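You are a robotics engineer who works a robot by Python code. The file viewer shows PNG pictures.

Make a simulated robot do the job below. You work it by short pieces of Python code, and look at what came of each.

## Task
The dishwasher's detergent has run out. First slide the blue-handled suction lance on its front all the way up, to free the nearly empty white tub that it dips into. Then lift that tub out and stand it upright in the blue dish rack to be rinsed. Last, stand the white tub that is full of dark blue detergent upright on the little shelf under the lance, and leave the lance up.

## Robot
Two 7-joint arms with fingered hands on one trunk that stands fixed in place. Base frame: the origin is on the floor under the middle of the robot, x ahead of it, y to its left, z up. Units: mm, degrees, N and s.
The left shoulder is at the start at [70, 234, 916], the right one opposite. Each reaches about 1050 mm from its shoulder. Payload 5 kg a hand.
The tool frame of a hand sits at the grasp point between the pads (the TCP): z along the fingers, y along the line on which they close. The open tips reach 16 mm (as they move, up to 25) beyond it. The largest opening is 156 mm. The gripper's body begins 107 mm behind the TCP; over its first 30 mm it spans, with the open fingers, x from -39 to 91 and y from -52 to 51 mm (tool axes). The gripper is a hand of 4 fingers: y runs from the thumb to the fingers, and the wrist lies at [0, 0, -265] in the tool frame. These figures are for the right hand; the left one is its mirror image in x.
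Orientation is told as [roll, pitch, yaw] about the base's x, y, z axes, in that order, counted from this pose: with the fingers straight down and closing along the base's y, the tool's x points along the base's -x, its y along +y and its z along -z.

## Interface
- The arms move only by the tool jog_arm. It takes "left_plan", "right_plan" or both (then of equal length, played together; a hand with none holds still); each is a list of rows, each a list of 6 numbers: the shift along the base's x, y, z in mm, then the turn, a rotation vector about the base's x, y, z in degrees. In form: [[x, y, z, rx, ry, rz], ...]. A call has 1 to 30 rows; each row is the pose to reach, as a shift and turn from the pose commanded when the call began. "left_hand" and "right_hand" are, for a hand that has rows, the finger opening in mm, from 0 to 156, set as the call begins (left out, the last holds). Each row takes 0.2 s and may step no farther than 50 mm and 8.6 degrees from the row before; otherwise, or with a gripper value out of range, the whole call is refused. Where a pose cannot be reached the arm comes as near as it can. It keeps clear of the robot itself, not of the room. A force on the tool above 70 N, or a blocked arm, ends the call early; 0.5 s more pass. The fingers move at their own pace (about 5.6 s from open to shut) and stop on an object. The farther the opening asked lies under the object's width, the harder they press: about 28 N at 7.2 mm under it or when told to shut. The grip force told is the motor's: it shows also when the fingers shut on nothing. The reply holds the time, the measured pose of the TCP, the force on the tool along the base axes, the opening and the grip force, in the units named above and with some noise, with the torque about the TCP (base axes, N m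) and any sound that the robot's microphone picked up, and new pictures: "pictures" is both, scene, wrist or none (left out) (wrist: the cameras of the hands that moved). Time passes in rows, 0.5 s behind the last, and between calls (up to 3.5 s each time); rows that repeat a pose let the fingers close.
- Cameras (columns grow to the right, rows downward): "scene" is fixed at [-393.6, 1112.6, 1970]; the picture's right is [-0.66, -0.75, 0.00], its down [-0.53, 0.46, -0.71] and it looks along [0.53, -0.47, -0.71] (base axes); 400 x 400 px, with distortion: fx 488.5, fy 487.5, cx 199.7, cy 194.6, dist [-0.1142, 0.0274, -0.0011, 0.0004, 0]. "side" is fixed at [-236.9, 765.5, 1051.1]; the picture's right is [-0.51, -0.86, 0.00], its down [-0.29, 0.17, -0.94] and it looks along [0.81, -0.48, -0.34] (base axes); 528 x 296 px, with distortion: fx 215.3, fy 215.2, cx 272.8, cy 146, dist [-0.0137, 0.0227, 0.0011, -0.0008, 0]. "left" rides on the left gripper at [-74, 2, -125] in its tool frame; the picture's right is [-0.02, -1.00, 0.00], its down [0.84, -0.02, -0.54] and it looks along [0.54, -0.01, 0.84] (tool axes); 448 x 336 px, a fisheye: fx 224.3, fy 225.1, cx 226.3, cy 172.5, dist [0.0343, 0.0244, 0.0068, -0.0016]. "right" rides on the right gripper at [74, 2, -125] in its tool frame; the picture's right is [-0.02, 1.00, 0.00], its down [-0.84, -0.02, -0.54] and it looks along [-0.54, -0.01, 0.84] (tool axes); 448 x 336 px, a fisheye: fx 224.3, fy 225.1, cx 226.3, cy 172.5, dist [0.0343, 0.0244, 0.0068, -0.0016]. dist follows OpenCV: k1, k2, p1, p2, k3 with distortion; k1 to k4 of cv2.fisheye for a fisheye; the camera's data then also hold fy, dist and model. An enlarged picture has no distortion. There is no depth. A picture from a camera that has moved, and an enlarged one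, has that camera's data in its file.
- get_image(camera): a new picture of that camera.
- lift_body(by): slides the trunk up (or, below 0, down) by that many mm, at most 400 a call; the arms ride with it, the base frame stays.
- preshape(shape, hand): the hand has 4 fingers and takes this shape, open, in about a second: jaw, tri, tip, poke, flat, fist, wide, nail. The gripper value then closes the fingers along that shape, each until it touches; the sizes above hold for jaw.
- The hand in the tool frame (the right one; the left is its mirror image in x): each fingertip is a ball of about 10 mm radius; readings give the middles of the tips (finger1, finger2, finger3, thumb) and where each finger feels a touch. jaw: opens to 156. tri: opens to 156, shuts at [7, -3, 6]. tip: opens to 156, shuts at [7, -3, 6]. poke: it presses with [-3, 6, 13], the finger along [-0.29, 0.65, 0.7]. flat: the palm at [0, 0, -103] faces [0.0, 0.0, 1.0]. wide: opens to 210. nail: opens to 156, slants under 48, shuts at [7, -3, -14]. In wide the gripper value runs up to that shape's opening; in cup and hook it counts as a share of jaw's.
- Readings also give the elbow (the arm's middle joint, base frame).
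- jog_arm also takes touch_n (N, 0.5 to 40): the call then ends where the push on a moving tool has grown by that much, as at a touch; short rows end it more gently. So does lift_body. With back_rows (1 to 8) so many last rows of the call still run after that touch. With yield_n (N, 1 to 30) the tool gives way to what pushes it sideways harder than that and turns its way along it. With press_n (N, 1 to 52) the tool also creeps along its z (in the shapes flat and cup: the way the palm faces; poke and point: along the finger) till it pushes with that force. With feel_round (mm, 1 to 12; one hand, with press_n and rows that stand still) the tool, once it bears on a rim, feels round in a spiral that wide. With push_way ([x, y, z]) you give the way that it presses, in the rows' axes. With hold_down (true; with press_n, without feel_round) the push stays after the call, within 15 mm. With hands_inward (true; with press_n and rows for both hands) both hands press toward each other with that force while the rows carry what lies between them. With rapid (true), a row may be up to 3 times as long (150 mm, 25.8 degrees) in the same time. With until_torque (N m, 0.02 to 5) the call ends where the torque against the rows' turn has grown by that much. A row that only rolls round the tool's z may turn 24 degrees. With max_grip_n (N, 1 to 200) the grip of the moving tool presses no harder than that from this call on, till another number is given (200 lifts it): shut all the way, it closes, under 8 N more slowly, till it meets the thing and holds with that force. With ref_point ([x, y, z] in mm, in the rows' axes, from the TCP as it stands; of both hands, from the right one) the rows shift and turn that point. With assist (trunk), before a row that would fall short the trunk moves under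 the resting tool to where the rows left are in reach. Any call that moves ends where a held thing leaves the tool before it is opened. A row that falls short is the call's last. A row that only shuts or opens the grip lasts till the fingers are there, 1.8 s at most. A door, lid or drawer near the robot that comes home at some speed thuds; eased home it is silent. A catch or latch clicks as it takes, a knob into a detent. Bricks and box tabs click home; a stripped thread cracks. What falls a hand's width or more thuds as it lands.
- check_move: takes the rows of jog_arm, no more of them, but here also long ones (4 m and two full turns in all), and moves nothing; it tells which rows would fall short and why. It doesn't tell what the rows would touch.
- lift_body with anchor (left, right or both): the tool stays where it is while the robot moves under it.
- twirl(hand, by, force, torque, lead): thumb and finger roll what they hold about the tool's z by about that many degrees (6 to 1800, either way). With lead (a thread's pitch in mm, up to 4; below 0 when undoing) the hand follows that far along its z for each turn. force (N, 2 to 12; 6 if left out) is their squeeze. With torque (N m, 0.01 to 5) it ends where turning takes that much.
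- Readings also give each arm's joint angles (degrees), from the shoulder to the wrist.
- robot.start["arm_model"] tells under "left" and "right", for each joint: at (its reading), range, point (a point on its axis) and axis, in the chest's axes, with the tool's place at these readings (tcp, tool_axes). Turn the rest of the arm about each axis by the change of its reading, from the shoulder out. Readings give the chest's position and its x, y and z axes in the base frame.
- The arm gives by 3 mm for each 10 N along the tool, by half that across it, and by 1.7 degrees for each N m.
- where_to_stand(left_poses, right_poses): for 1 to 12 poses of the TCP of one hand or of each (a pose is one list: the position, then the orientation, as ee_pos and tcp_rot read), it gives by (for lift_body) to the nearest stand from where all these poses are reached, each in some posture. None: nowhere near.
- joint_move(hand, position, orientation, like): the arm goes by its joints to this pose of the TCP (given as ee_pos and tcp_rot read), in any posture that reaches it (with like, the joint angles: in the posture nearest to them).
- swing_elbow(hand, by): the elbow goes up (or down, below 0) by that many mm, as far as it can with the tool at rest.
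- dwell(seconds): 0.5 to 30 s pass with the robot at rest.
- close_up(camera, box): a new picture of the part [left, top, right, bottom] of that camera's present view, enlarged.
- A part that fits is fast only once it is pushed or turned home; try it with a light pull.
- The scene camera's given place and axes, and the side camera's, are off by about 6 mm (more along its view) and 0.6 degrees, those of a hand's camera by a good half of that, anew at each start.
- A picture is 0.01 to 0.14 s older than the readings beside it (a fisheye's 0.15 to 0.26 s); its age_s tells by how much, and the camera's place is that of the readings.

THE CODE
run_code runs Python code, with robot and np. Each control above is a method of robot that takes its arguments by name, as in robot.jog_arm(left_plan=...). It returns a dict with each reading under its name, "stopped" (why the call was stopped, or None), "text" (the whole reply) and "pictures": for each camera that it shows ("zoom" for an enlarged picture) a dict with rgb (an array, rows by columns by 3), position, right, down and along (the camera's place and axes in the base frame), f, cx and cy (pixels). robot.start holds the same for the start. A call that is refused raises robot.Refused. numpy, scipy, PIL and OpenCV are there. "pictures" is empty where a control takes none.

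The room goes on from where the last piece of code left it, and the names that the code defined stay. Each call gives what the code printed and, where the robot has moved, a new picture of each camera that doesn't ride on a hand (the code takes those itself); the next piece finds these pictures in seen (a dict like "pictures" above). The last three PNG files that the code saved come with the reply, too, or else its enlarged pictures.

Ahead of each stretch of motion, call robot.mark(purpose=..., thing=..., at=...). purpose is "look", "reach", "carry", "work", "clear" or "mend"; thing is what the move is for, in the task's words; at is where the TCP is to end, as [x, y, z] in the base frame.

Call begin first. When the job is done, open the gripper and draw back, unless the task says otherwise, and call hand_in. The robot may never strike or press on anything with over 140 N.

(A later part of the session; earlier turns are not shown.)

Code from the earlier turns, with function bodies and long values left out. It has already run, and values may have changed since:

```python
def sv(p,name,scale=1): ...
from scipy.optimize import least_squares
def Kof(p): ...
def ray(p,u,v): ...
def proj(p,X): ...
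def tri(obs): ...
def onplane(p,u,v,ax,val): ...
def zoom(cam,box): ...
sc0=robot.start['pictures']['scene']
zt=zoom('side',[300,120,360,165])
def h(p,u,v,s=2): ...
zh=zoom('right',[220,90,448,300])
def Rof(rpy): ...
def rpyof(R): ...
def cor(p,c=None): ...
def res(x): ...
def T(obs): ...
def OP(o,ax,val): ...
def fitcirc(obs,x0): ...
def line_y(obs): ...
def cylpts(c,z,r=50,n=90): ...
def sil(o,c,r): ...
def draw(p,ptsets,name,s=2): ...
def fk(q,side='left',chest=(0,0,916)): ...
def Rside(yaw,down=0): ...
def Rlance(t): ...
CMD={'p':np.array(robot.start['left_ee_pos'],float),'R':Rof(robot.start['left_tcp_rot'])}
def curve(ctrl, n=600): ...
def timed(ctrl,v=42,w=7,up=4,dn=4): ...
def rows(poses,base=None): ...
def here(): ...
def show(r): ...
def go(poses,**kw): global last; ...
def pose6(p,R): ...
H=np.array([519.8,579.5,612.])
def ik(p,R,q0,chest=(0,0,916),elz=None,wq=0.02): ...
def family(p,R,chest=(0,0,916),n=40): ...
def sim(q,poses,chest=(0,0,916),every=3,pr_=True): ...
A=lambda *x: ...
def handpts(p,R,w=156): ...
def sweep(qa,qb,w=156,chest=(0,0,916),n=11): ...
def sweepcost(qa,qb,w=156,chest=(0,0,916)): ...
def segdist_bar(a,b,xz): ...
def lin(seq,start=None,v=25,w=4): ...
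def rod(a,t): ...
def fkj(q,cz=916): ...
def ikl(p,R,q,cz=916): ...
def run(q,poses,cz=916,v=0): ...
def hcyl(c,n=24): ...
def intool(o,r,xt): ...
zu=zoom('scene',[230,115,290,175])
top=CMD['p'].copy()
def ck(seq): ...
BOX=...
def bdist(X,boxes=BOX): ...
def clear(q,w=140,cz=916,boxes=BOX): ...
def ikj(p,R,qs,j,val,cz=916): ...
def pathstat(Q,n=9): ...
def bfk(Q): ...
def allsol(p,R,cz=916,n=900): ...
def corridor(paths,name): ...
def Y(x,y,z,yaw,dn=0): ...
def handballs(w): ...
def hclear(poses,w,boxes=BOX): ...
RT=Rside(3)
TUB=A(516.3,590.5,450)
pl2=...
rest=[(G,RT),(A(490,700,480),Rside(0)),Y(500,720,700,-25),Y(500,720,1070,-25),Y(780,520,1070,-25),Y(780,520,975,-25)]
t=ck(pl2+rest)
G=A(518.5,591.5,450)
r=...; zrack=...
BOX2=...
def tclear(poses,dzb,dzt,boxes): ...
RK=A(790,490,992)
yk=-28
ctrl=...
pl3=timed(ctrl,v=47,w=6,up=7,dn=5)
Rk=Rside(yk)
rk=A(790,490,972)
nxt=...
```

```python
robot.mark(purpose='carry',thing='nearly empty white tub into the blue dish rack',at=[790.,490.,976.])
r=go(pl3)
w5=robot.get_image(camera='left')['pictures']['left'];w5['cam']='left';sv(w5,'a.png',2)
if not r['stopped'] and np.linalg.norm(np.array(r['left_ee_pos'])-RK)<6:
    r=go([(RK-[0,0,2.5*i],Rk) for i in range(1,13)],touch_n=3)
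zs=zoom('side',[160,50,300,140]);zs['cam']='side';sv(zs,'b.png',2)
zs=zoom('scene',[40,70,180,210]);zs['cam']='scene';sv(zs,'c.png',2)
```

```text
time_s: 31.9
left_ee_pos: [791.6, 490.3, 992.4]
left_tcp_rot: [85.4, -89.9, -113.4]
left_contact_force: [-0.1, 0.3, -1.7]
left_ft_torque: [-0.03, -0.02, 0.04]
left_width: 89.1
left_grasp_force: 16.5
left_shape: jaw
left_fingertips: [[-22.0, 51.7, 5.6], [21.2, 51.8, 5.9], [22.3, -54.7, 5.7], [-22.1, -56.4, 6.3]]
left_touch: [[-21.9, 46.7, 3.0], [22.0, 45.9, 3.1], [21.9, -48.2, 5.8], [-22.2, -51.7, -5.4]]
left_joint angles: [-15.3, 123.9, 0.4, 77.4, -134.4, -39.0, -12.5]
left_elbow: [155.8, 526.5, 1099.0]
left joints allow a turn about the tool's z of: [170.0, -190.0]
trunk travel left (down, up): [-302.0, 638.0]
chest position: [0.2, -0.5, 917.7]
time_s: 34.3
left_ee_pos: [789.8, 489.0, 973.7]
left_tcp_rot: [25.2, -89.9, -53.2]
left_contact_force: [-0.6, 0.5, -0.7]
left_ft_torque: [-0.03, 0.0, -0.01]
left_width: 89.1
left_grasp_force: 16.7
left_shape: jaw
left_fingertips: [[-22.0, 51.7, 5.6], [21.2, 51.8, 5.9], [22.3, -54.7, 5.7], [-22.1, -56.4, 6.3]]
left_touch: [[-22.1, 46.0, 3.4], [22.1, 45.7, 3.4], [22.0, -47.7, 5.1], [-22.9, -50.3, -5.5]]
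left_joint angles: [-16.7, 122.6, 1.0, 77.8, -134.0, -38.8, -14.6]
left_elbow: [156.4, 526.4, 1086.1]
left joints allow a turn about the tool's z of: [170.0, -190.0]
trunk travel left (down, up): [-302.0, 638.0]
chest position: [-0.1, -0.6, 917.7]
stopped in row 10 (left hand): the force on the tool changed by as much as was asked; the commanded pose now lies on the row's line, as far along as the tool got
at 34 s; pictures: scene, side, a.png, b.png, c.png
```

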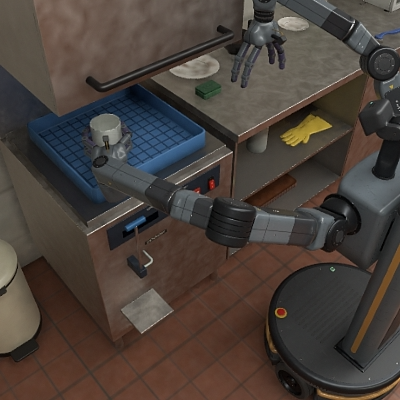

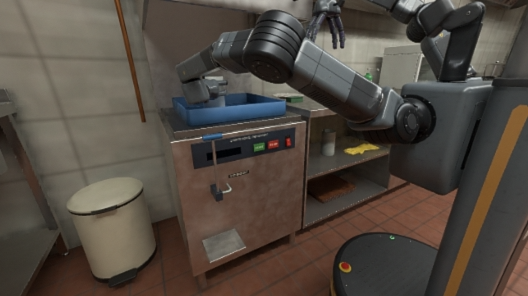

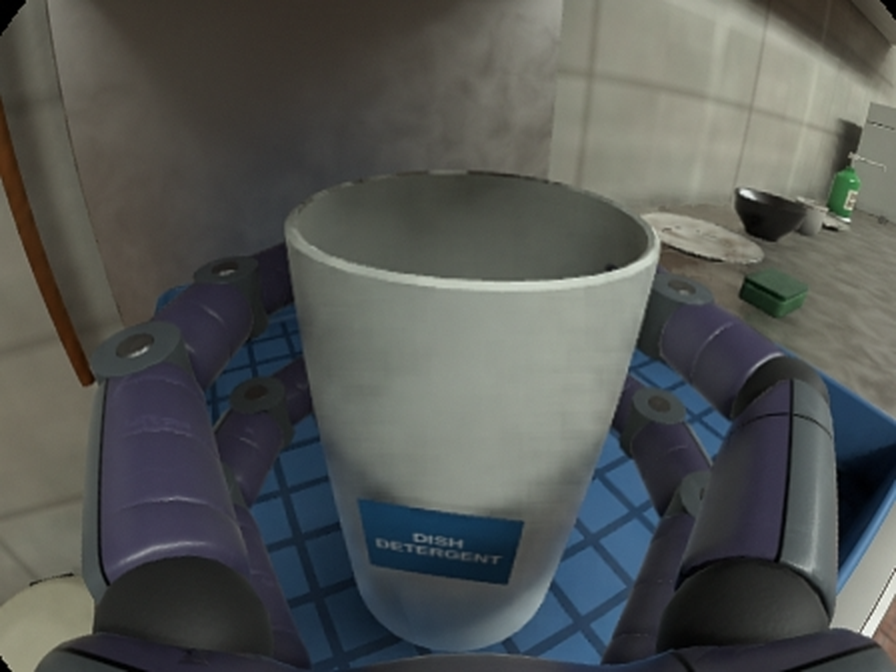

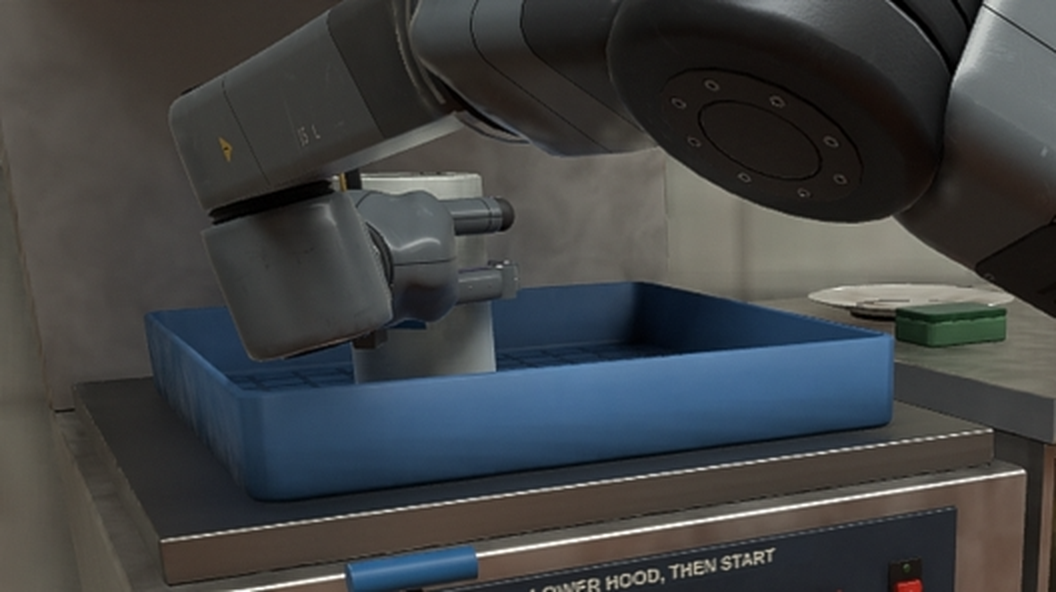

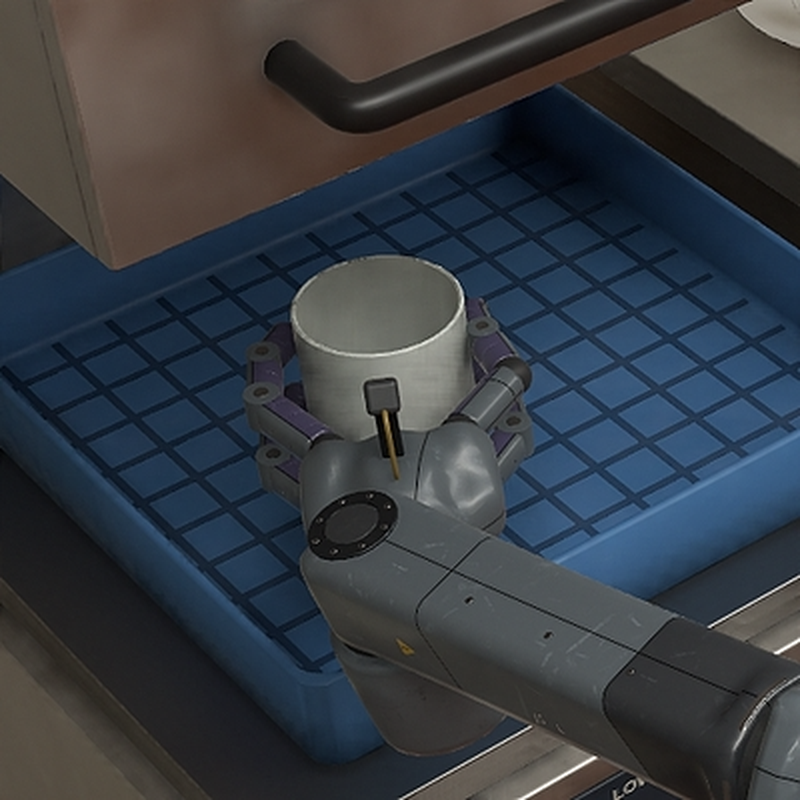

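```python
S=[h(zt,420,140),h(zt,607,150),h(zt,402,420),h(zt,580,440),h(zu,218,325),h(zu,211,415),h(zu,515,160),h(zu,482,425)]
def f(x): return [sil(o,x,x[3]) for o in S]+[(np.hypot(*(OP(o,2,x[2])[:2]-x[:2]))-x[3])*0.27 for o in (h(zt,505,117),h(zt,515,166))]+[(np.hypot(*(OP(o,2,x[4])[:2]-x[:2]))-x[3]+2)*k for o,k in ((h(zt,492,475),.35),(h(zu,350,512),.62))]
s_=least_squares(f,[840,-340,625,50,446]);print(s_.x,s_.fun)
FT=s_.x[:2]
CMD['p']=A(790,490,973.3);CMD['R']=Rk;rk=CMD['p'].copy()
for yf in (-32,-37,-42):
  for dz in (0,40,80,130):
    o=A(0,0,dz);Rf=Rside(yf);gf=A(FT[0],FT[1],575)
    s1=[(rk-Rk[:,2]*110+[0,0,10],Rk),Y(520,400,970,-50),Y(510,300,850,-55)]
    s2=[Y(510,100,640,-55),(gf-Rf[:,2]*300,Rf),(gf,Rf),(gf-Rf[:,2]*380+[0,0,15],Rf),Y(500,250,480,-25),Y(520,579,445,-5)]
    print(yf,dz,ck(s1+[(p+o,R) for p,R in s2]))
```

```text
[ 839.6 -339.3  628.1   49.9  447.9] [ 0.4 -0.2 -1.6  1.   0.8  0.4 -0.6 -0.3  0.1  0.1 -0.4  0.5]
-32 0 row 6 (row 6: the arm would meet the robot's body; short by 10.0 mm and 0.0 degrees; another posture of the ar
-32 40 every row is in reach
-32 80 every row is in reach
-32 130 every row is in reach
-37 0 row 6 (row 6: the arm would meet the robot's body; short by 3.0 mm and 0.0 degrees; another posture of the arm
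-37 40 every row is in reach
-37 80 every row is in reach
-37 130 every row is in reach
-42 0 every row is in reach
-42 40 every row is in reach
-42 80 every row is in reach
-42 130 every row is in reach
at 34 s; pictures: scene, side
```

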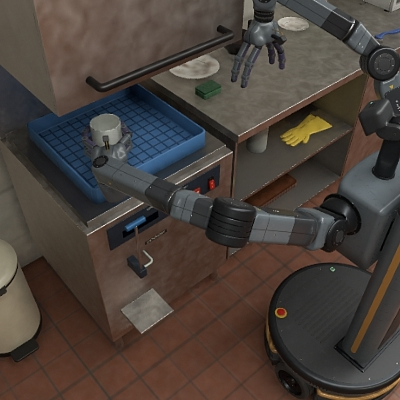

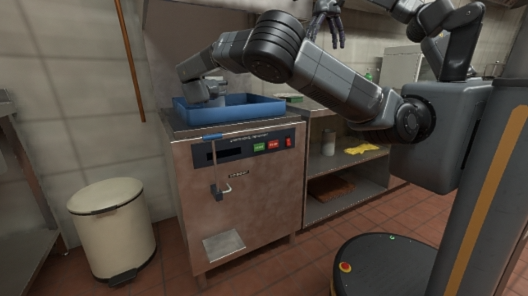

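```python
CAB=[((600,-2000,810),(1250,50,850)),((622,18,0),(1250,40,812)),((622,-850,425),(1250,30,448))]
TUB1=[((738,440,834),(838,542,1020))]
RH=[((440,-55,1130),(585,155,1480))]
yf=-38;Rf=Rside(yf);GF=A(FT[0],FT[1],586)+Rf[:,2]*2;stop=GF-Rf[:,2]*135+[0,0,60]
ctrl=[here(),(rk-Rk[:,2]*120+[0,0,15],Rk),Y(560,540,1000,-32),Y(480,330,960,-52),Y(480,130,730,-55),(stop-Rf[:,2]*200,Rside(-42)),(stop,Rf)]
pl4=timed(ctrl,v=47,w=7,up=4,dn=4);print(len(pl4));print(np.array([p for p,R in pl4]).round().T)
print(hclear(pl4,132,BOX2+CAB+RH))
def tubgap(poses,w,c):
    B=handballs(w);return [round((np.hypot(*((p+B[:,:3]@R.T)[:,:2]-c).T)-B[:,3]-49).min()) for p,R in poses]
print(tubgap(pl4[:10],130,(rk-3*Rk[:,2]-1.5*Rk[:,1])[:2]))
print(ck(pl4))
q=np.array(r['left_joint angles'])
for p,R in pl4:
    q,e=ikl(p,R,q);pts=fkj(q)[3];arm=np.array([pts[3]+(pts[5]-pts[3])*t for t in np.linspace(0,1,8)])
    print(round(bdist(arm,BOX2+CAB+RH).min()),end=' ')
print(q)
for p,cz in ((stop,916),(GF,856)):
    Q,sw,mg,E=allsol(p,Rf,cz,400);k=(Q[:,5]<0)&(Q[:,4]+Q[:,6]<0);o=np.argsort(sw[k])
    for q,s__ in list(zip(Q[k][o],sw[k][o]))[::max(1,k.sum()//6)]:
        pp,RR,J,pts=fkj(q,cz);a5=J[3:,4]/200;w5_=pts[4]+a5*((pts[5]-pts[4])@a5)
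        arm=np.array([pts[3],pts[5]]+[pts[4]+(w5_-pts[4])*t for t in np.linspace(0,1,8)])
        print(cz,round(s__),np.round(q),np.round(pts[3]),np.round(w5_),round(bdist(arm,BOX2+CAB).min()))
```

```text
30
[[ 788.  775.  746.  705.  660.  614.  572.  544.  523.  508.  496.  488.  483.  480.  480.  482.  487.  494.  504.  517.  532.  550.  574.  601.  631.  664.
   697.  722.  733.  735.]
 [ 491.  498.  512.  528.  540.  542.  521.  485.  443.  401.  359.  320.  284.  250.  218.  186.  150.  112.   73.   32.  -10.  -51.  -91. -128. -163. -197.
  -227. -247. -256. -257.]
 [ 974.  975.  979.  985.  990.  995.  994.  989.  982.  971.  953.  928.  899.  867.  832.  799.  769.  742.  719.  700.  686.  674.  664.  657.  652.  648.
   647.  646.  646.  646.]]
[22, 25, 31, 45, 51, 59, 66, 75, 81, 85, 87, 71, 49, 31, 29, 18, 7, 1, 3, -4, 15, 13, 28, 41, 74, 70, 65, 66, 66, 66]
[11, 14, 25, 49, 81, 113, 131, 140, 150, 165]
every row is in reach
120 131 155 167 190 217 236 241 241 237 227 215 208 208 216 232 241 236 230 223 215 203 190 180 167 163 152 148 145 144 [  35.8    8.5  -65.2   75.   -67.3  -18.7 -166.3]
916 35 [  34.    7.  -62.   75.  -68.  -17. -169.] [277. 249. 631.] [534. -84. 579.] 131
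916 46 [  41.   11.  -71.   75.  -65.  -22. -161.] [307. 269. 657.] [540. -77. 582.] 120
916 55 [  47.   13.  -79.   75.  -63.  -26. -156.] [330. 280. 682.] [543. -73. 584.] 108
916 62 [  52.   14.  -85.   76.  -60.  -29. -152.] [345. 286. 701.] [546. -69. 586.] 100
916 80 [  65.   14. -102.   76.  -53.  -37. -141.] [383. 288. 763.] [552. -61. 593.] 82
916 98 [  78.   11. -118.   77.  -45.  -45. -131.] [410. 272. 829.] [558. -54. 602.] 71
916 114 [  89.    5. -132.   78.  -38.  -50. -121.] [421. 242. 886.] [562. -49. 611.] 67
856 36 [  48.  -15.  -42.   40. -164.   -4.  -85.] [335. 122. 651.] [ 674. -124.  593.] 81
856 40 [  49.  -14.  -46.   38. -149.   -6.  -95.] [339. 124. 656.] [ 674. -124.  581.] 79
856 43 [  51.  -14.  -50.   36. -140.   -8. -100.] [343. 126. 660.] [ 674. -125.  574.] 78
856 56 [  56.  -12.  -68.   33. -110.  -14. -111.] [358. 132. 679.] [ 672. -128.  562.] 74
856 71 [  63.  -11.  -88.   33.  -87.  -20. -113.] [373. 136. 703.] [ 671. -128.  560.] 68
856 86 [  69.  -11. -105.   33.  -70.  -25. -111.] [384. 136. 727.] [ 672. -128.  562.] 63
856 120 [  82.  -17. -141.   36.  -40.  -33. -100.] [394. 113. 786.] [ 674. -125.  574.] 66
at 34 s; pictures: scene, side
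```

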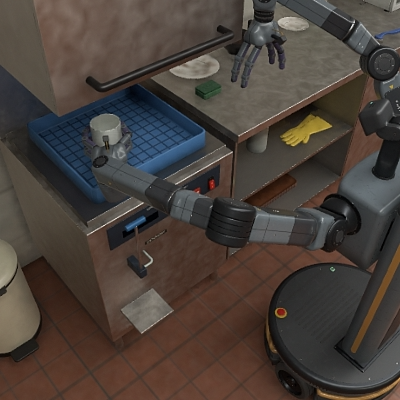

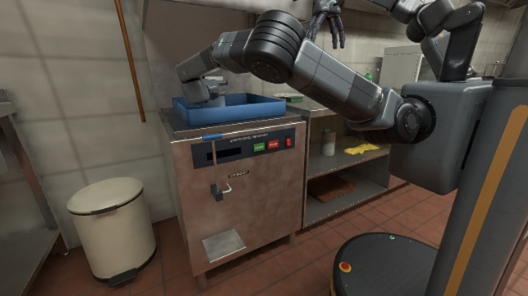

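```python
yf=-31;Rf=Rside(yf);GF=A(FT[0],FT[1],586)+Rf[:,2]*2;DZ=70;stop=GF-Rf[:,2]*135+[0,0,DZ]
ctrl=[here(),(rk-Rk[:,2]*120+[0,0,15],Rk),Y(520,520,1000,-32),Y(440,410,900,-48),Y(445,290,640,-45),Y(480,-90,635,-36),(stop,Rf)]
pl4=timed(ctrl,v=49,w=7,up=3,dn=3);print(len(pl4));print(np.array([p for p,R in pl4]).round().T)
print(hclear(pl4,132,BOX2+CAB+RH));print(tubgap(pl4[:10],130,(rk-3*Rk[:,2]-1.5*Rk[:,1])[:2]))
o=A(0,0,DZ)
s2=[(GF,Rf),(GF-Rf[:,2]*370+[0,0,15],Rf),Y(490,250,480,-25),Y(520,579,455,-5)]
print(ck(pl4[1::2]+[pl4[-1]]+[(p+o,R) for p,R in s2]))
def armtable(p,R,cz):
    Q,sw,mg,E=allsol(p,R,cz,400);k=(Q[:,5]<0)&(Q[:,4]+Q[:,6]<0);o=np.argsort(sw[k])
    for q,s__ in list(zip(Q[k][o],sw[k][o]))[::max(1,k.sum()//6)]: print(cz,round(s__),np.round(q),*armclear(q,cz))
def armclear(q,cz):
    pp,RR,J,pts=fkj(q,cz);a5=J[3:,4]/200;w5_=pts[4]+a5*((pts[5]-pts[4])@a5)
    arm=np.array([pts[3],pts[5]]+[pts[4]+(w5_-pts[4])*t for t in np.linspace(0,1,12)])
    return np.round(pts[3]),np.round(w5_),round(bdist(arm,BOX2+CAB).min())
armtable(stop,Rf,916);armtable(GF,Rf,916-DZ)
```

```text
31
[[ 786.  765.  724.  678.  631.  584.  539.  502.  476.  459.  449.  444.  442.  443.  445.  448.  451.  455.  459.  464.  474.  490.  512.  538.  568.  599.
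   634.  670.  704.  723.  726.]
 [ 492.  503.  519.  531.  536.  530.  514.  490.  459.  430.  404.  380.  359.  337.  307.  270.  227.  181.  133.   86.   39.   -6.  -49.  -89. -127. -162.
  -196. -227. -255. -269. -271.]
 [ 974.  977.  982.  987.  992.  995.  989.  971.  945.  911.  872.  831.  788.  745.  708.  679.  658.  645.  639.  637.  637.  638.  639.  641.  643.  646.
   648.  651.  654.  656.  656.]]
[22, 29, 38, 47, 54, 63, 81, 98, 84, 62, 57, 71, 58, 57, 56, 54, 52, 52, 52, 50, 47, 42, 49, 49, 65, 79, 90, 69, 58, 56, 56]
[11, 17, 35, 64, 97, 129, 159, 182, 198, 211]
every row is in reach
916 48 [  43.    8.  -77.   76.  -56.  -36. -168.] [316. 249. 663.] [ 506. -123.  589.] 155
916 54 [  48.    9.  -83.   77.  -53.  -38. -165.] [333. 256. 682.] [ 508. -119.  591.] 145
916 71 [  60.   10.  -97.   77.  -46.  -45. -155.] [372. 264. 736.] [ 514. -110.  594.] 123
916 82 [  68.    9. -107.   78.  -41.  -49. -149.] [392. 260. 775.] [ 517. -104.  598.] 109
916 104 [  83.    4. -125.   80.  -30.  -56. -135.] [418. 234. 855.] [523. -94. 608.] 94
916 111 [  88.    2. -130.   80.  -26.  -58. -130.] [421. 219. 882.] [525. -90. 612.] 95
846 15 [  42.  -22.  -30.   37. -140.   -8. -125.] [304.  84. 628.] [ 643. -157.  547.] 99
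846 30 [  47.  -18.  -49.   34. -107.  -15. -137.] [324. 100. 640.] [ 638. -164.  536.] 88
846 39 [  51.  -16.  -60.   34.  -94.  -18. -138.] [335. 109. 649.] [ 638. -165.  535.] 87
846 61 [  60.  -13.  -85.   34.  -68.  -26. -136.] [361. 123. 679.] [ 639. -164.  537.] 89
846 83 [  69.  -13. -108.   36.  -48.  -32. -129.] [380. 126. 716.] [ 642. -159.  543.] 93
846 97 [  75.  -14. -122.   38.  -37.  -35. -124.] [388. 121. 743.] [ 644. -156.  548.] 90
846 120 [  83.  -18. -142.   40.  -22.  -39. -114.] [392. 103. 783.] [ 646. -151.  558.] 93
at 34 s; pictures: scene, side
```

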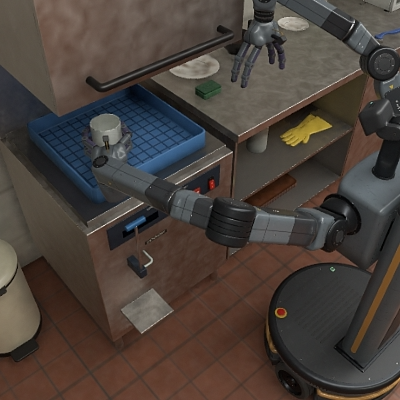

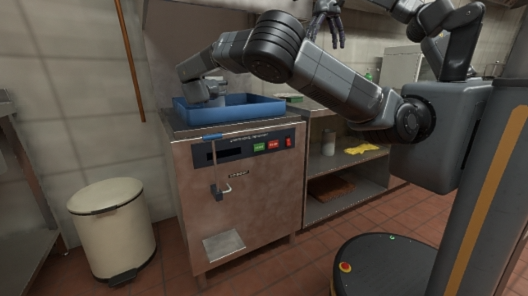

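```python
back=rk-Rk[:,2]*125+[0,0,18]
robot.mark(purpose='clear',thing='nearly empty white tub in the dish rack',at=[float(x) for x in back])
r=go([here()],left_hand=134)
print(np.array(r['left_ee_pos'])-rk)
r=go(timed([here(),(back,Rk)],v=35,up=3,dn=2))
w6=robot.get_image(camera='left')['pictures']['left'];w6['cam']='left'
c1=rk-3*Rk[:,2]-1.5*Rk[:,1]
draw(w6,[cylpts(c1,1017.5,49.5,60)],'a.png')
ctrl=[here(),Y(520,520,1000,-32),Y(440,410,900,-48),Y(445,290,640,-45),Y(480,-90,635,-36),(stop,Rf)]
pl4=timed(ctrl,v=48,w=7,up=4,dn=4);print(len(pl4));print(hclear(pl4,134,BOX2+CAB+RH));print(tubgap(pl4[:8],134,c1[:2]));print(ck(pl4))
```

```text
time_s: 35.9
left_ee_pos: [789.3, 488.5, 973.3]
left_tcp_rot: [65.2, -89.8, -93.4]
left_contact_force: [-0.3, -0.6, 0.4]
left_mean force: [-0.1, -0.06, -0.16]
left_ft_torque: [0.0, -0.02, -0.04]
left_width: 133.9
left_grasp_force: 0.1
left_shape: jaw
left_fingertips: [[-22.5, 77.0, 6.6], [22.1, 75.4, 6.6], [22.7, -75.7, 6.3], [-22.3, -76.8, 6.2]]
left_joint angles: [-16.6, 122.4, 0.9, 77.9, -134.0, -38.7, -14.8]
left_elbow: [156.6, 530.6, 1088.5]
left joints allow a turn about the tool's z of: [170.0, -190.0]
trunk travel left (down, up): [-302.0, 638.0]
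chest position: [-0.1, -0.6, 917.7]
[-0.7 -1.5  0. ]
time_s: 37.8
left_ee_pos: [680.1, 548.0, 991.6]
left_tcp_rot: [70.8, -89.9, -98.9]
left_contact_force: [-0.2, 0.1, 0.6]
left_ft_torque: [0.0, 0.0, -0.03]
left_width: 134.0
left_grasp_force: 0.2
left_shape: jaw
left_fingertips: [[-22.5, 77.0, 6.6], [22.7, 76.8, 6.0], [22.7, -75.7, 6.3], [-22.3, -76.8, 6.2]]
left_joint angles: [11.1, 125.2, -27.2, 86.9, -135.4, -46.9, -13.1]
left_elbow: [64.6, 527.9, 1107.0]
left joints allow a turn about the tool's z of: [170.0, -190.0]
trunk travel left (down, up): [-302.0, 638.0]
chest position: [0.0, -0.6, 917.7]
30
[51, 52, 55, 58, 73, 94, 85, 64, 56, 70, 58, 56, 55, 53, 51, 51, 52, 50, 48, 39, 53, 44, 59, 71, 93, 78, 62, 57, 56, 56]
[81, 86, 99, 123, 151, 178, 196, 209]
every row is in reach
at 38 s; pictures: scene, side, a.png
```

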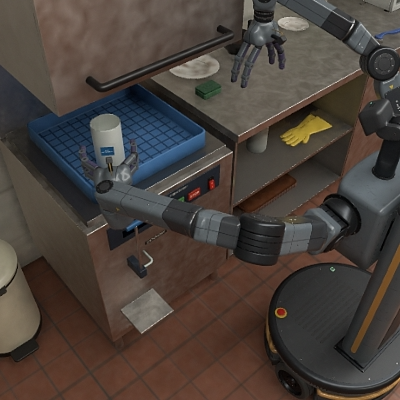

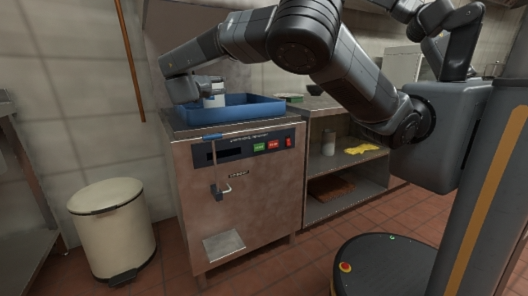

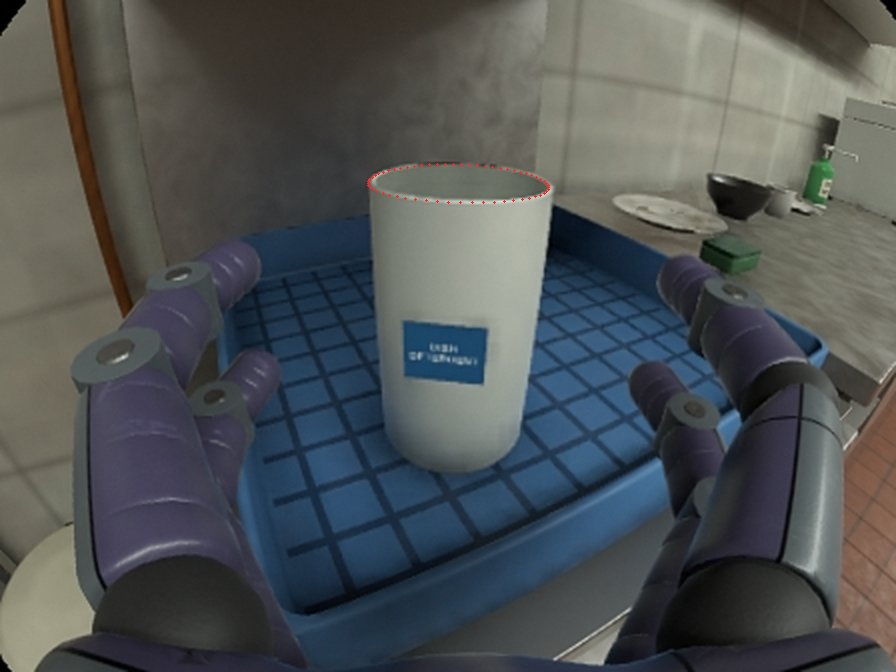

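```python
robot.mark(purpose='reach',thing='white tub full of dark blue detergent',at=[float(x) for x in GF])
r=go(pl4)
w7=robot.get_image(camera='left')['pictures']['left'];w7['cam']='left'
draw(w7,[cylpts(FT,629,49.5,60),cylpts(FT,448,49.5,60)],'a.png')
uv=proj(cor(w7),[[FT[0],FT[1],600]])[0]
z7=zoom('left',[int(uv[0]-65),int(uv[1]-50),int(uv[0]+65),int(uv[1]+90)]);z7['cam']='left';sv(z7,'b.png',2)
```

```text
time_s: 44.2
left_ee_pos: [724.9, -271.6, 654.7]
left_tcp_rot: [136.8, -89.8, -168.0]
left_contact_force: [-0.8, 0.1, 0.1]
left_ft_torque: [0.0, -0.01, 0.01]
left_width: 134.0
left_grasp_force: 0.1
left_shape: jaw
left_fingertips: [[-22.5, 77.0, 6.6], [22.7, 76.8, 6.0], [22.7, -75.7, 6.3], [-22.3, -76.8, 6.2]]
left_joint angles: [51.2, 9.6, -87.1, 76.6, -51.5, -40.3, -161.3]
left_elbow: [343.8, 260.2, 695.9]
left joints allow a turn about the tool's z of: [50.0, -150.0]
trunk travel left (down, up): [-302.0, 638.0]
chest position: [0.0, -0.9, 917.8]
at 44 s; pictures: scene, side, a.png, b.png
```

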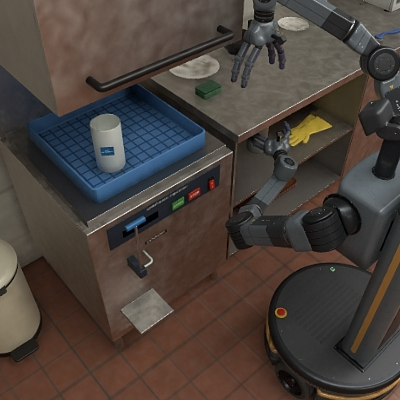

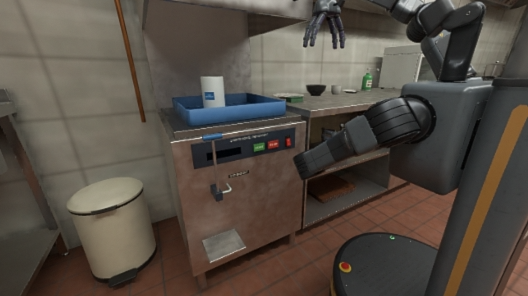

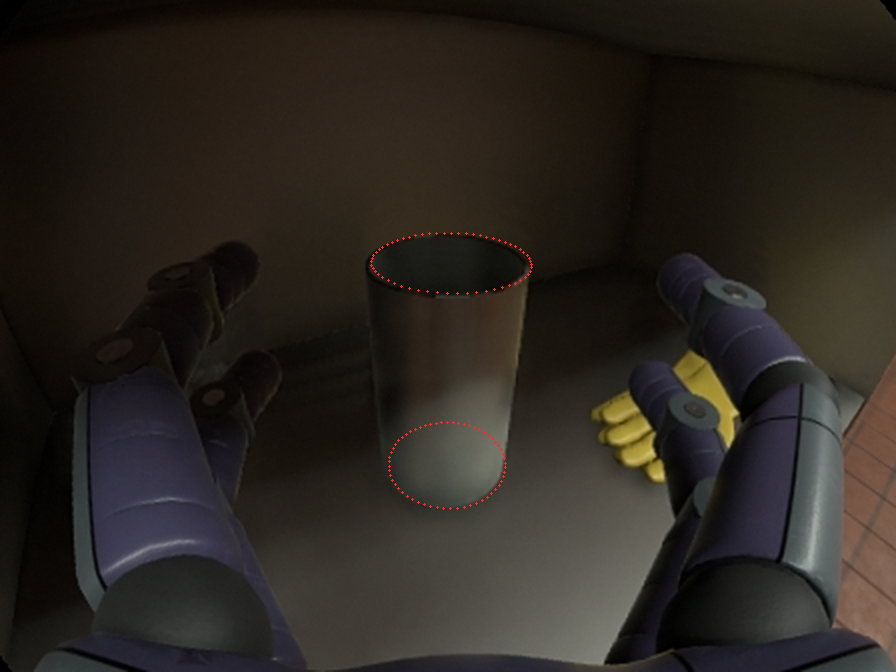

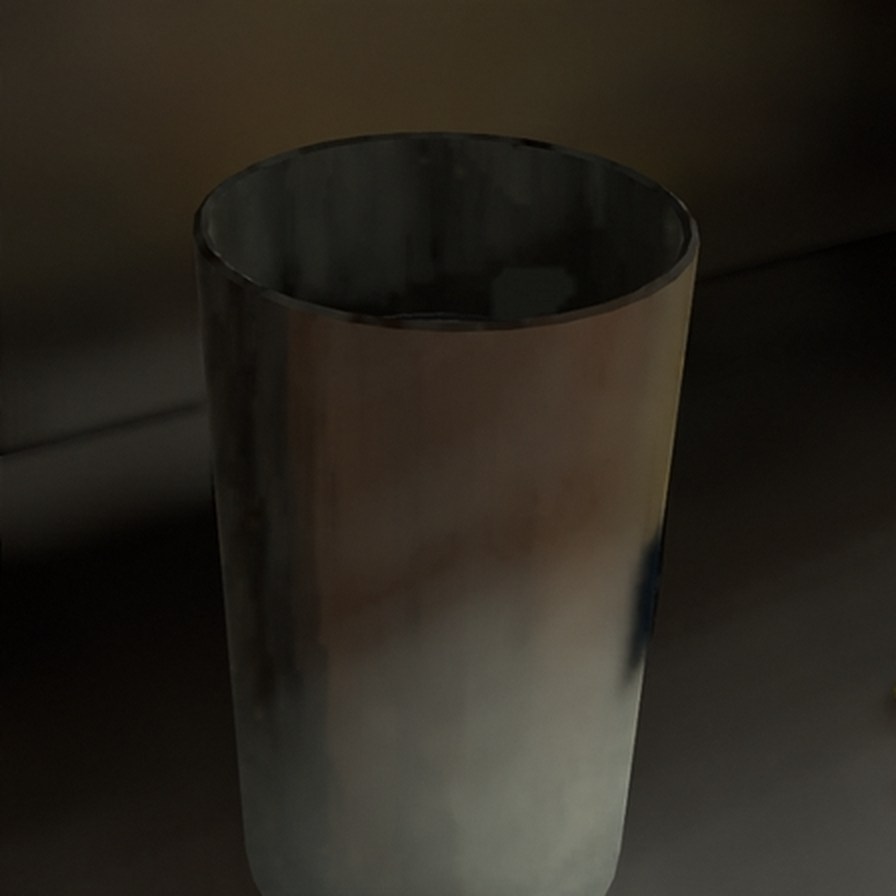

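```python
x,e=fitcirc([h(z7,194,225),h(z7,701,245),h(z7,450,131),h(z7,450,332),h(z7,300,148),h(z7,600,158),h(z7,300,310),h(z7,600,316),h(zt,420,140),h(zt,607,148),h(zt,505,117),h(zt,515,166)],[840,-339,629,50]);print(x,e)
def f(x): return [np.hypot(*(OP(o,2,x[2])[:2]-x[:2]))-49.8 for o in [h(z7,194,225),h(z7,701,245),h(z7,450,131),h(z7,450,332),h(z7,300,148),h(z7,600,158),h(z7,300,310),h(z7,600,316)]]
print(least_squares(f,[840,-339,629]).x)
r=robot.lift_body(by=-DZ);show(r);print(r['right_ee_pos'])
CMD['p']=CMD['p']-[0,0,DZ]
w8=robot.get_image(camera='left')['pictures']['left'];w8['cam']='left'
FT=x[:2]
draw(w8,[cylpts(FT,x[2],49.8,60),cylpts(FT,x[2]-183.5,49.8,60)],'a.png')
```

```text
[ 831.7 -331.8  630.8   49.4] [-1.2  0.3  0.4  0.4 -0.9 -1.6 -0.4  0.9  1.5 -0.4  1.5 -0.4]
[ 834.1 -333.7  629.4]
time_s: 45.6
left_ee_pos: [726.7, -269.9, 584.9]
left_tcp_rot: [144.1, -89.9, -175.2]
left_contact_force: [-0.3, -0.5, 0.4]
left_ft_torque: [0.01, -0.02, -0.02]
left_width: 134.0
left_grasp_force: 0.0
left_shape: jaw
left_fingertips: [[-22.5, 77.0, 6.6], [22.7, 76.8, 6.0], [22.7, -75.7, 6.3], [-22.3, -76.8, 6.2]]
left_joint angles: [51.1, 9.5, -86.9, 76.4, -51.6, -40.1, -161.3]
left_elbow: [345.0, 258.9, 628.7]
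trunk travel left (down, up): [-232.0, 708.0]
chest position: [-0.5, 0.3, 847.4]
[531.7, 49.9, 1083.9]
at 46 s; pictures: scene, side, a.png
```

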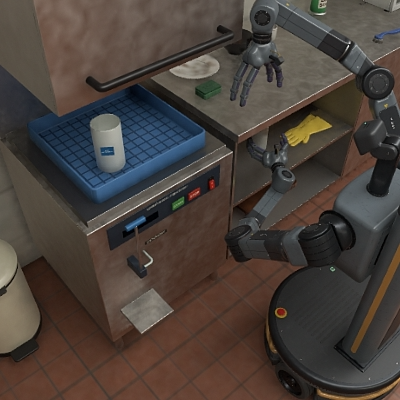

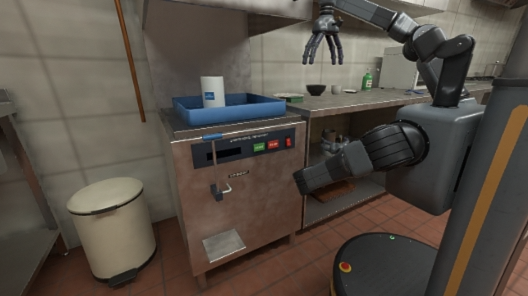

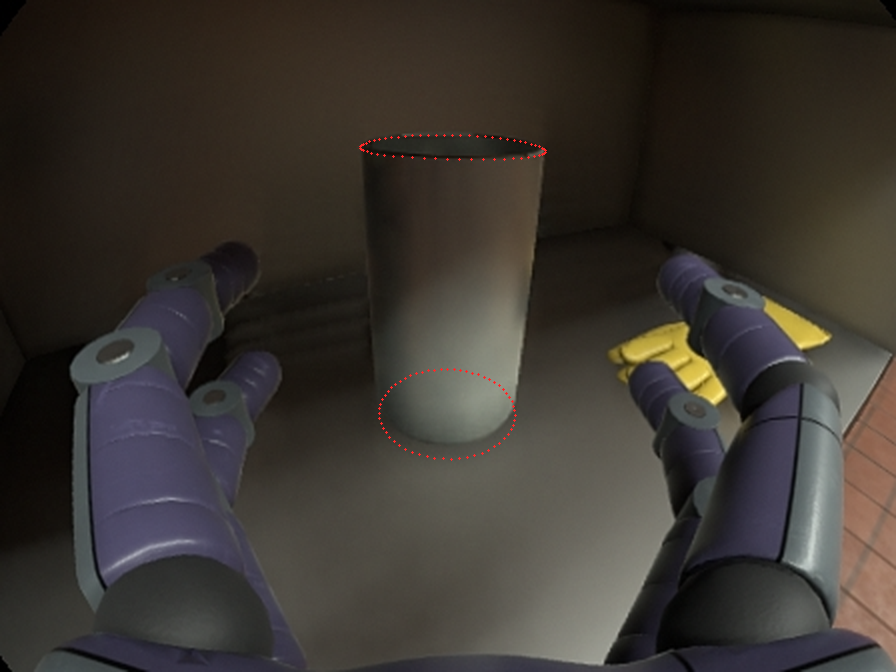

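```python
FT=A(836.5,-335);GF=A(FT[0],FT[1],583)+Rf[:,2]*3
yp=-8;Rp=Rside(yp);zb_=583-447   # TCP over the tub's bottom
PLC=A(519,579.5,311+zb_)+Rp[:,2]*4
up=GF+[0,0,15];out=A(505,-125,598);Ro=Rside(-32)
cA=timed([(up,Rf),(out,Ro)],v=30,w=3,up=6,dn=6)
cB=timed([(out,Ro),Y(490,100,500,-32),Y(490,300,461,-27),Y(510,450,461,-16),(PLC+[0,0,14],Rp)],v=34,w=3,up=6,dn=7)
print(len(cA),len(cB));print(np.array([p for p,R in cB]).round().T)
print(tclear(cA+cB,-zb_,184-zb_,BOX2+CAB));print(hclear(cA+cB,98,BOX2+CAB))
t=ck([(GF,Rf),(up,Rf)]+cA[2::3]+cB[1::2]+[(PLC,Rp),(PLC-Rp[:,2]*130,Rp)]);print(t)
if t.startswith('every'):
    r=go(timed([here(),(GF,Rf)],v=25,up=2,dn=3),left_hand=122)
    w9=robot.get_image(camera='left')['pictures']['left'];w9['cam']='left'
    draw(w9,[cylpts(FT,630.5,49.8,60)],'a.png')
```

```text
20 28
[[ 505.  505.  504.  503.  501.  499.  497.  496.  494.  493.  491.  490.  490.  490.  491.  492.  495.  498.  502.  507.  511.  514.  517.  520.  522.  523.
   523.  523.]
 [-124. -119. -108.  -88.  -62.  -31.    0.   32.   64.   95.  127.  160.  193.  226.  259.  293.  327.  360.  394.  428.  461.  494.  524.  549.  565.  575.
   578.  579.]
 [ 598.  595.  590.  582.  571.  558.  546.  533.  522.  510.  500.  490.  482.  476.  470.  466.  463.  461.  461.  461.  461.  461.  461.  461.  461.  461.
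   461.  461.]]
[14, 14, 14, 14, 14, 14, 14, 14, 14, 14, 14, 14, 14, 14, 26, 44, 58, 67, 71, 71, 71, 71, 71, 72, 74, 75, 69, 53, 45, 45, 46, 47, 48, 47, 47, 45, 43, 40, 35, 24, 14, 14, 14, 14, 14, 14, 14, 14]
[80, 81, 82, 85, 91, 100, 101, 104, 105, 110, 112, 113, 105, 100, 103, 109, 112, 114, 114, 114, 114, 110, 103, 91, 80, 70, 50, 42, 44, 46, 47, 49, 50, 50, 50, 50, 49, 48, 46, 44, 42, 31, 31, 35, 37, 37, 37, 37]
every row is in reach
time_s: 47.5
left_ee_pos: [840.4, -336.3, 581.3]
left_tcp_rot: [148.5, -89.7, -179.7]
left_contact_force: [0.0, -0.7, -0.1]
left_ft_torque: [0.01, 0.01, 0.03]
left_width: 120.1
left_grasp_force: 0.0
left_shape: jaw
left_fingertips: [[-22.7, 70.0, 5.8], [22.2, 70.4, 5.9], [22.0, -71.2, 6.1], [-22.3, -71.0, 6.7]]
left_joint angles: [60.7, -11.9, -88.8, 35.1, -66.0, -27.0, -134.1]
left_elbow: [363.8, 126.5, 682.2]
left joints allow a turn about the tool's z of: [40.0, -310.0]
trunk travel left (down, up): [-232.0, 708.0]
chest position: [-0.1, 0.3, 847.3]
at 48 s; pictures: scene, side, a.png
```

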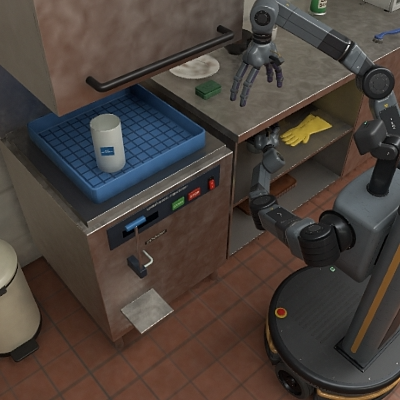

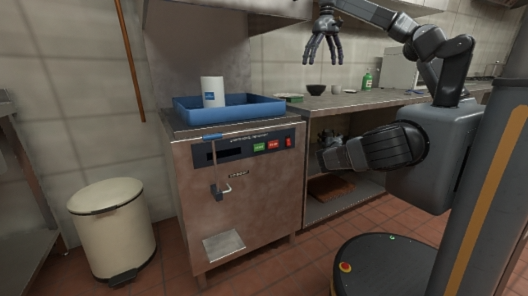

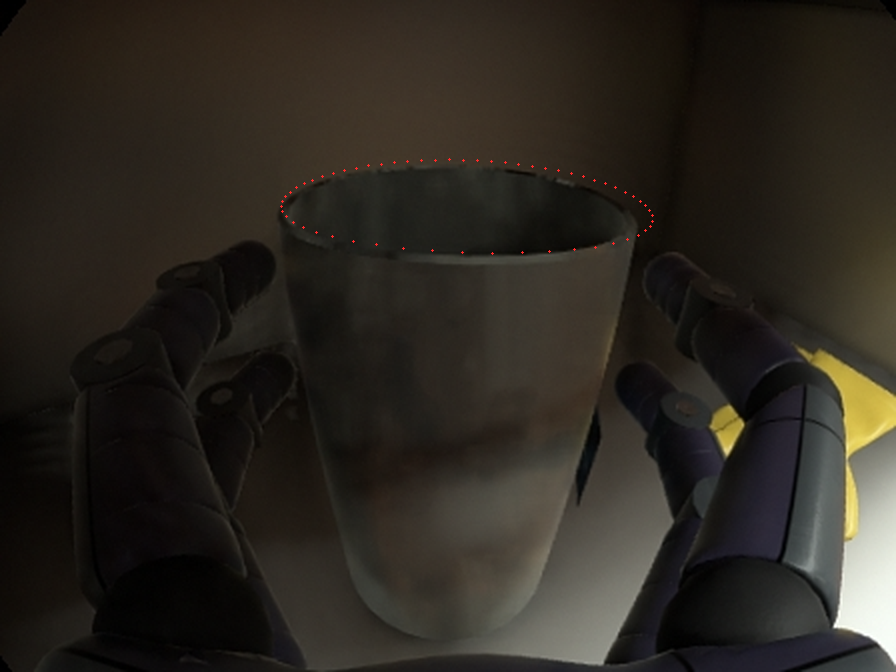

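```python
GF=GF+Rf[:,2]*3+Rf[:,1]*1.5
r=go([(GF,Rf)]*6,left_hand=80,max_grip_n=200)
wa=robot.get_image(camera='left')['pictures']['left'];wa['cam']='left';sv(wa,'a.png',2)
if not r['stopped'] and r['left_grasp_force']>24 and all(t is not None and len(t)==3 for t in r['left_touch']):
    up=GF+[0,0,16]
    robot.mark(purpose='carry',thing='full white tub to the little shelf under the lance',at=[float(x) for x in PLC])
    r=go(timed([here(),(up,Rf)],v=6,up=2,dn=2))
    wb=robot.get_image(camera='left')['pictures']['left'];wb['cam']='left';sv(wb,'b.png',2)
```

```text
time_s: 48.8
left_ee_pos: [843.1, -336.7, 581.2]
left_tcp_rot: [164.7, -89.8, 164.0]
left_contact_force: [3.5, -0.5, -1.0]
left_mean force: [1.2, -0.26, -0.04]
left_ft_torque: [-0.09, 0.03, 0.01]
left_width: 88.5
left_grasp_force: 28.5
left_shape: jaw
left_fingertips: [[-22.1, 51.9, 6.0], [22.0, 52.5, 5.7], [22.1, -54.6, 5.9], [-22.2, -56.5, 6.0]]
left_touch: [[-22.0, 46.0, 4.4], [22.3, 45.0, 4.2], [22.0, -49.1, 2.5], [-21.8, -49.7, 2.9]]
left_joint angles: [61.1, -12.8, -89.2, 33.3, -66.8, -26.7, -132.3]
left_elbow: [365.6, 125.2, 686.9]
left joints allow a turn about the tool's z of: [40.0, -310.0]
trunk travel left (down, up): [-232.0, 708.0]
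chest position: [0.2, 0.6, 847.3]
time_s: 50.8
left_ee_pos: [843.7, -336.6, 598.1]
left_tcp_rot: [130.9, -89.8, -162.1]
left_contact_force: [0.0, -0.3, -10.1]
left_ft_torque: [0.0, -0.05, -0.01]
left_width: 88.4
left_grasp_force: 28.1
left_shape: jaw
left_fingertips: [[-22.1, 51.9, 6.0], [22.0, 52.5, 5.7], [22.1, -54.6, 5.9], [-22.2, -56.5, 6.0]]
left_touch: [[-21.9, 46.8, 5.3], [22.0, 45.3, 5.3], [21.8, -49.0, 3.5], [-22.1, -49.4, 2.7]]
left_joint angles: [61.1, -11.2, -87.1, 37.3, -63.2, -26.4, -138.4]
left_elbow: [369.5, 132.2, 687.7]
left joints allow a turn about the tool's z of: [60.0, -310.0]
trunk travel left (down, up): [-232.0, 708.0]
chest position: [0.7, -0.5, 847.3]
at 51 s; pictures: scene, side, a.png, b.png
```

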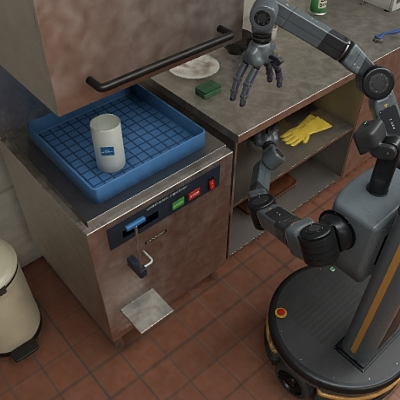

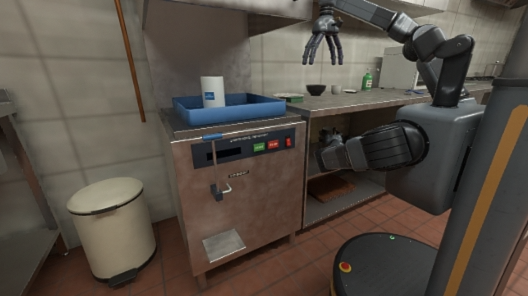

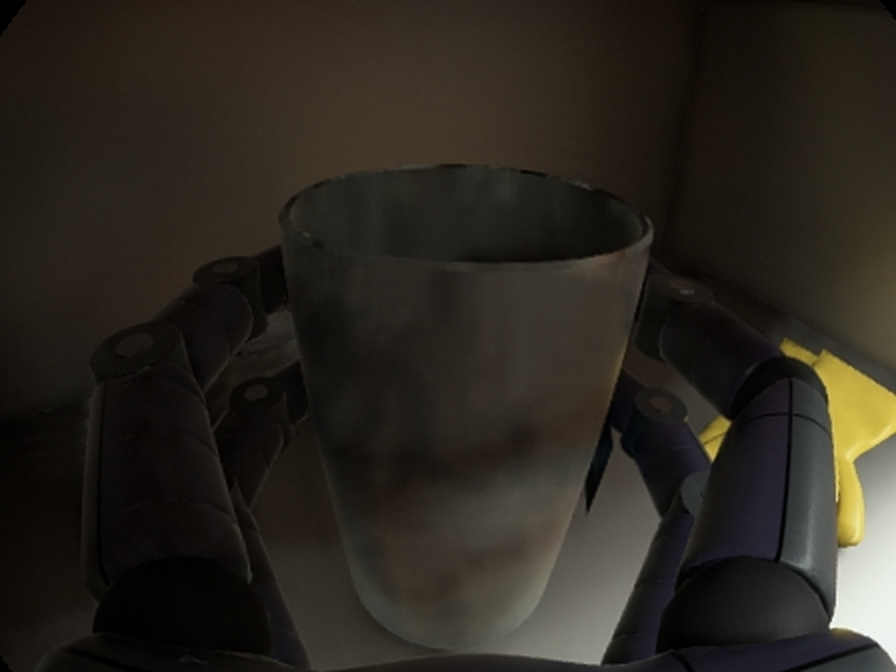

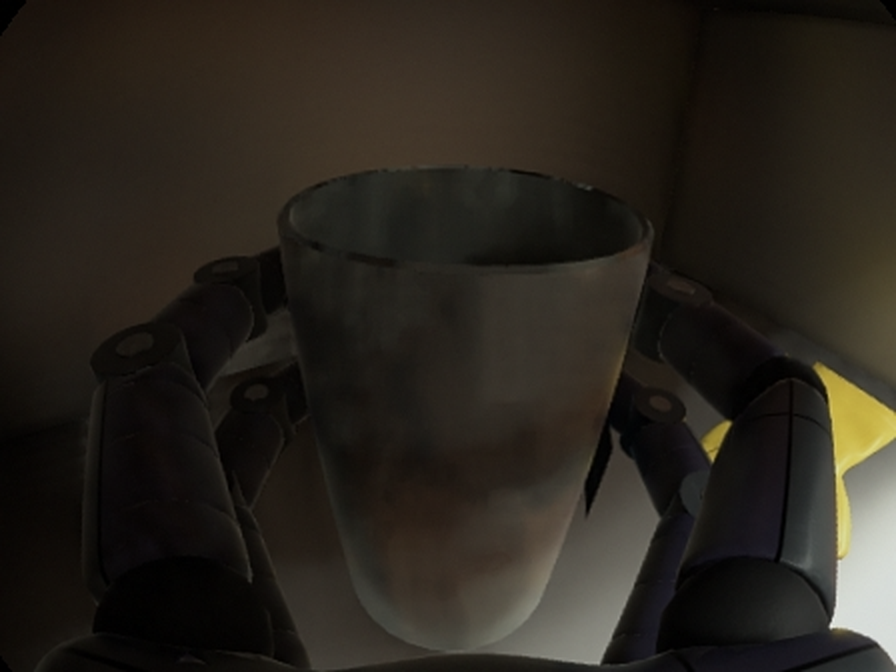

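```python
cA=timed([here(),(out,Ro)],v=30,w=3,up=7,dn=6)
t=ck(cA);print(len(cA),t)
if t.startswith('every'):
    r=go(cA)
    wc=robot.get_image(camera='left')['pictures']['left'];wc['cam']='left';sv(wc,'a.png',2)
    uv=proj(cor(sc0),[out])[0]
    zs=zoom('scene',[int(uv[0]-45),int(uv[1]-40),int(uv[0]+45),int(uv[1]+50)]);zs['cam']='scene';sv(zs,'b.png',2)
    pr2=robot.get_image(camera='right')['pictures']['right'];pr2['cam']='right';sv(pr2,'c.png',2)
```

```text
20 every row is in reach
time_s: 55.1
left_ee_pos: [505.1, -125.0, 597.4]
left_tcp_rot: [-7.7, -89.9, -24.2]
left_contact_force: [0.3, -0.3, -9.8]
left_ft_torque: [-0.01, -0.07, -0.03]
left_width: 88.0
left_grasp_force: 28.0
left_shape: jaw
left_fingertips: [[-22.1, 51.9, 6.0], [22.0, 52.5, 5.7], [22.1, -54.6, 5.9], [-22.7, -55.2, 5.5]]
left_touch: [[-22.0, 46.2, 5.5], [22.8, 46.2, 4.9], [21.4, -49.8, 3.4], [-22.5, -50.2, 3.5]]
left_joint angles: [46.4, 40.6, -100.8, 122.6, -57.1, -59.4, -166.4]
left_elbow: [276.4, 436.5, 644.8]
left joints allow a turn about the tool's z of: [40.0, -360.0]
trunk travel left (down, up): [-232.0, 708.0]
chest position: [1.5, 0.0, 845.6]
at 55 s; pictures: scene, side, a.png, b.png, c.png
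```

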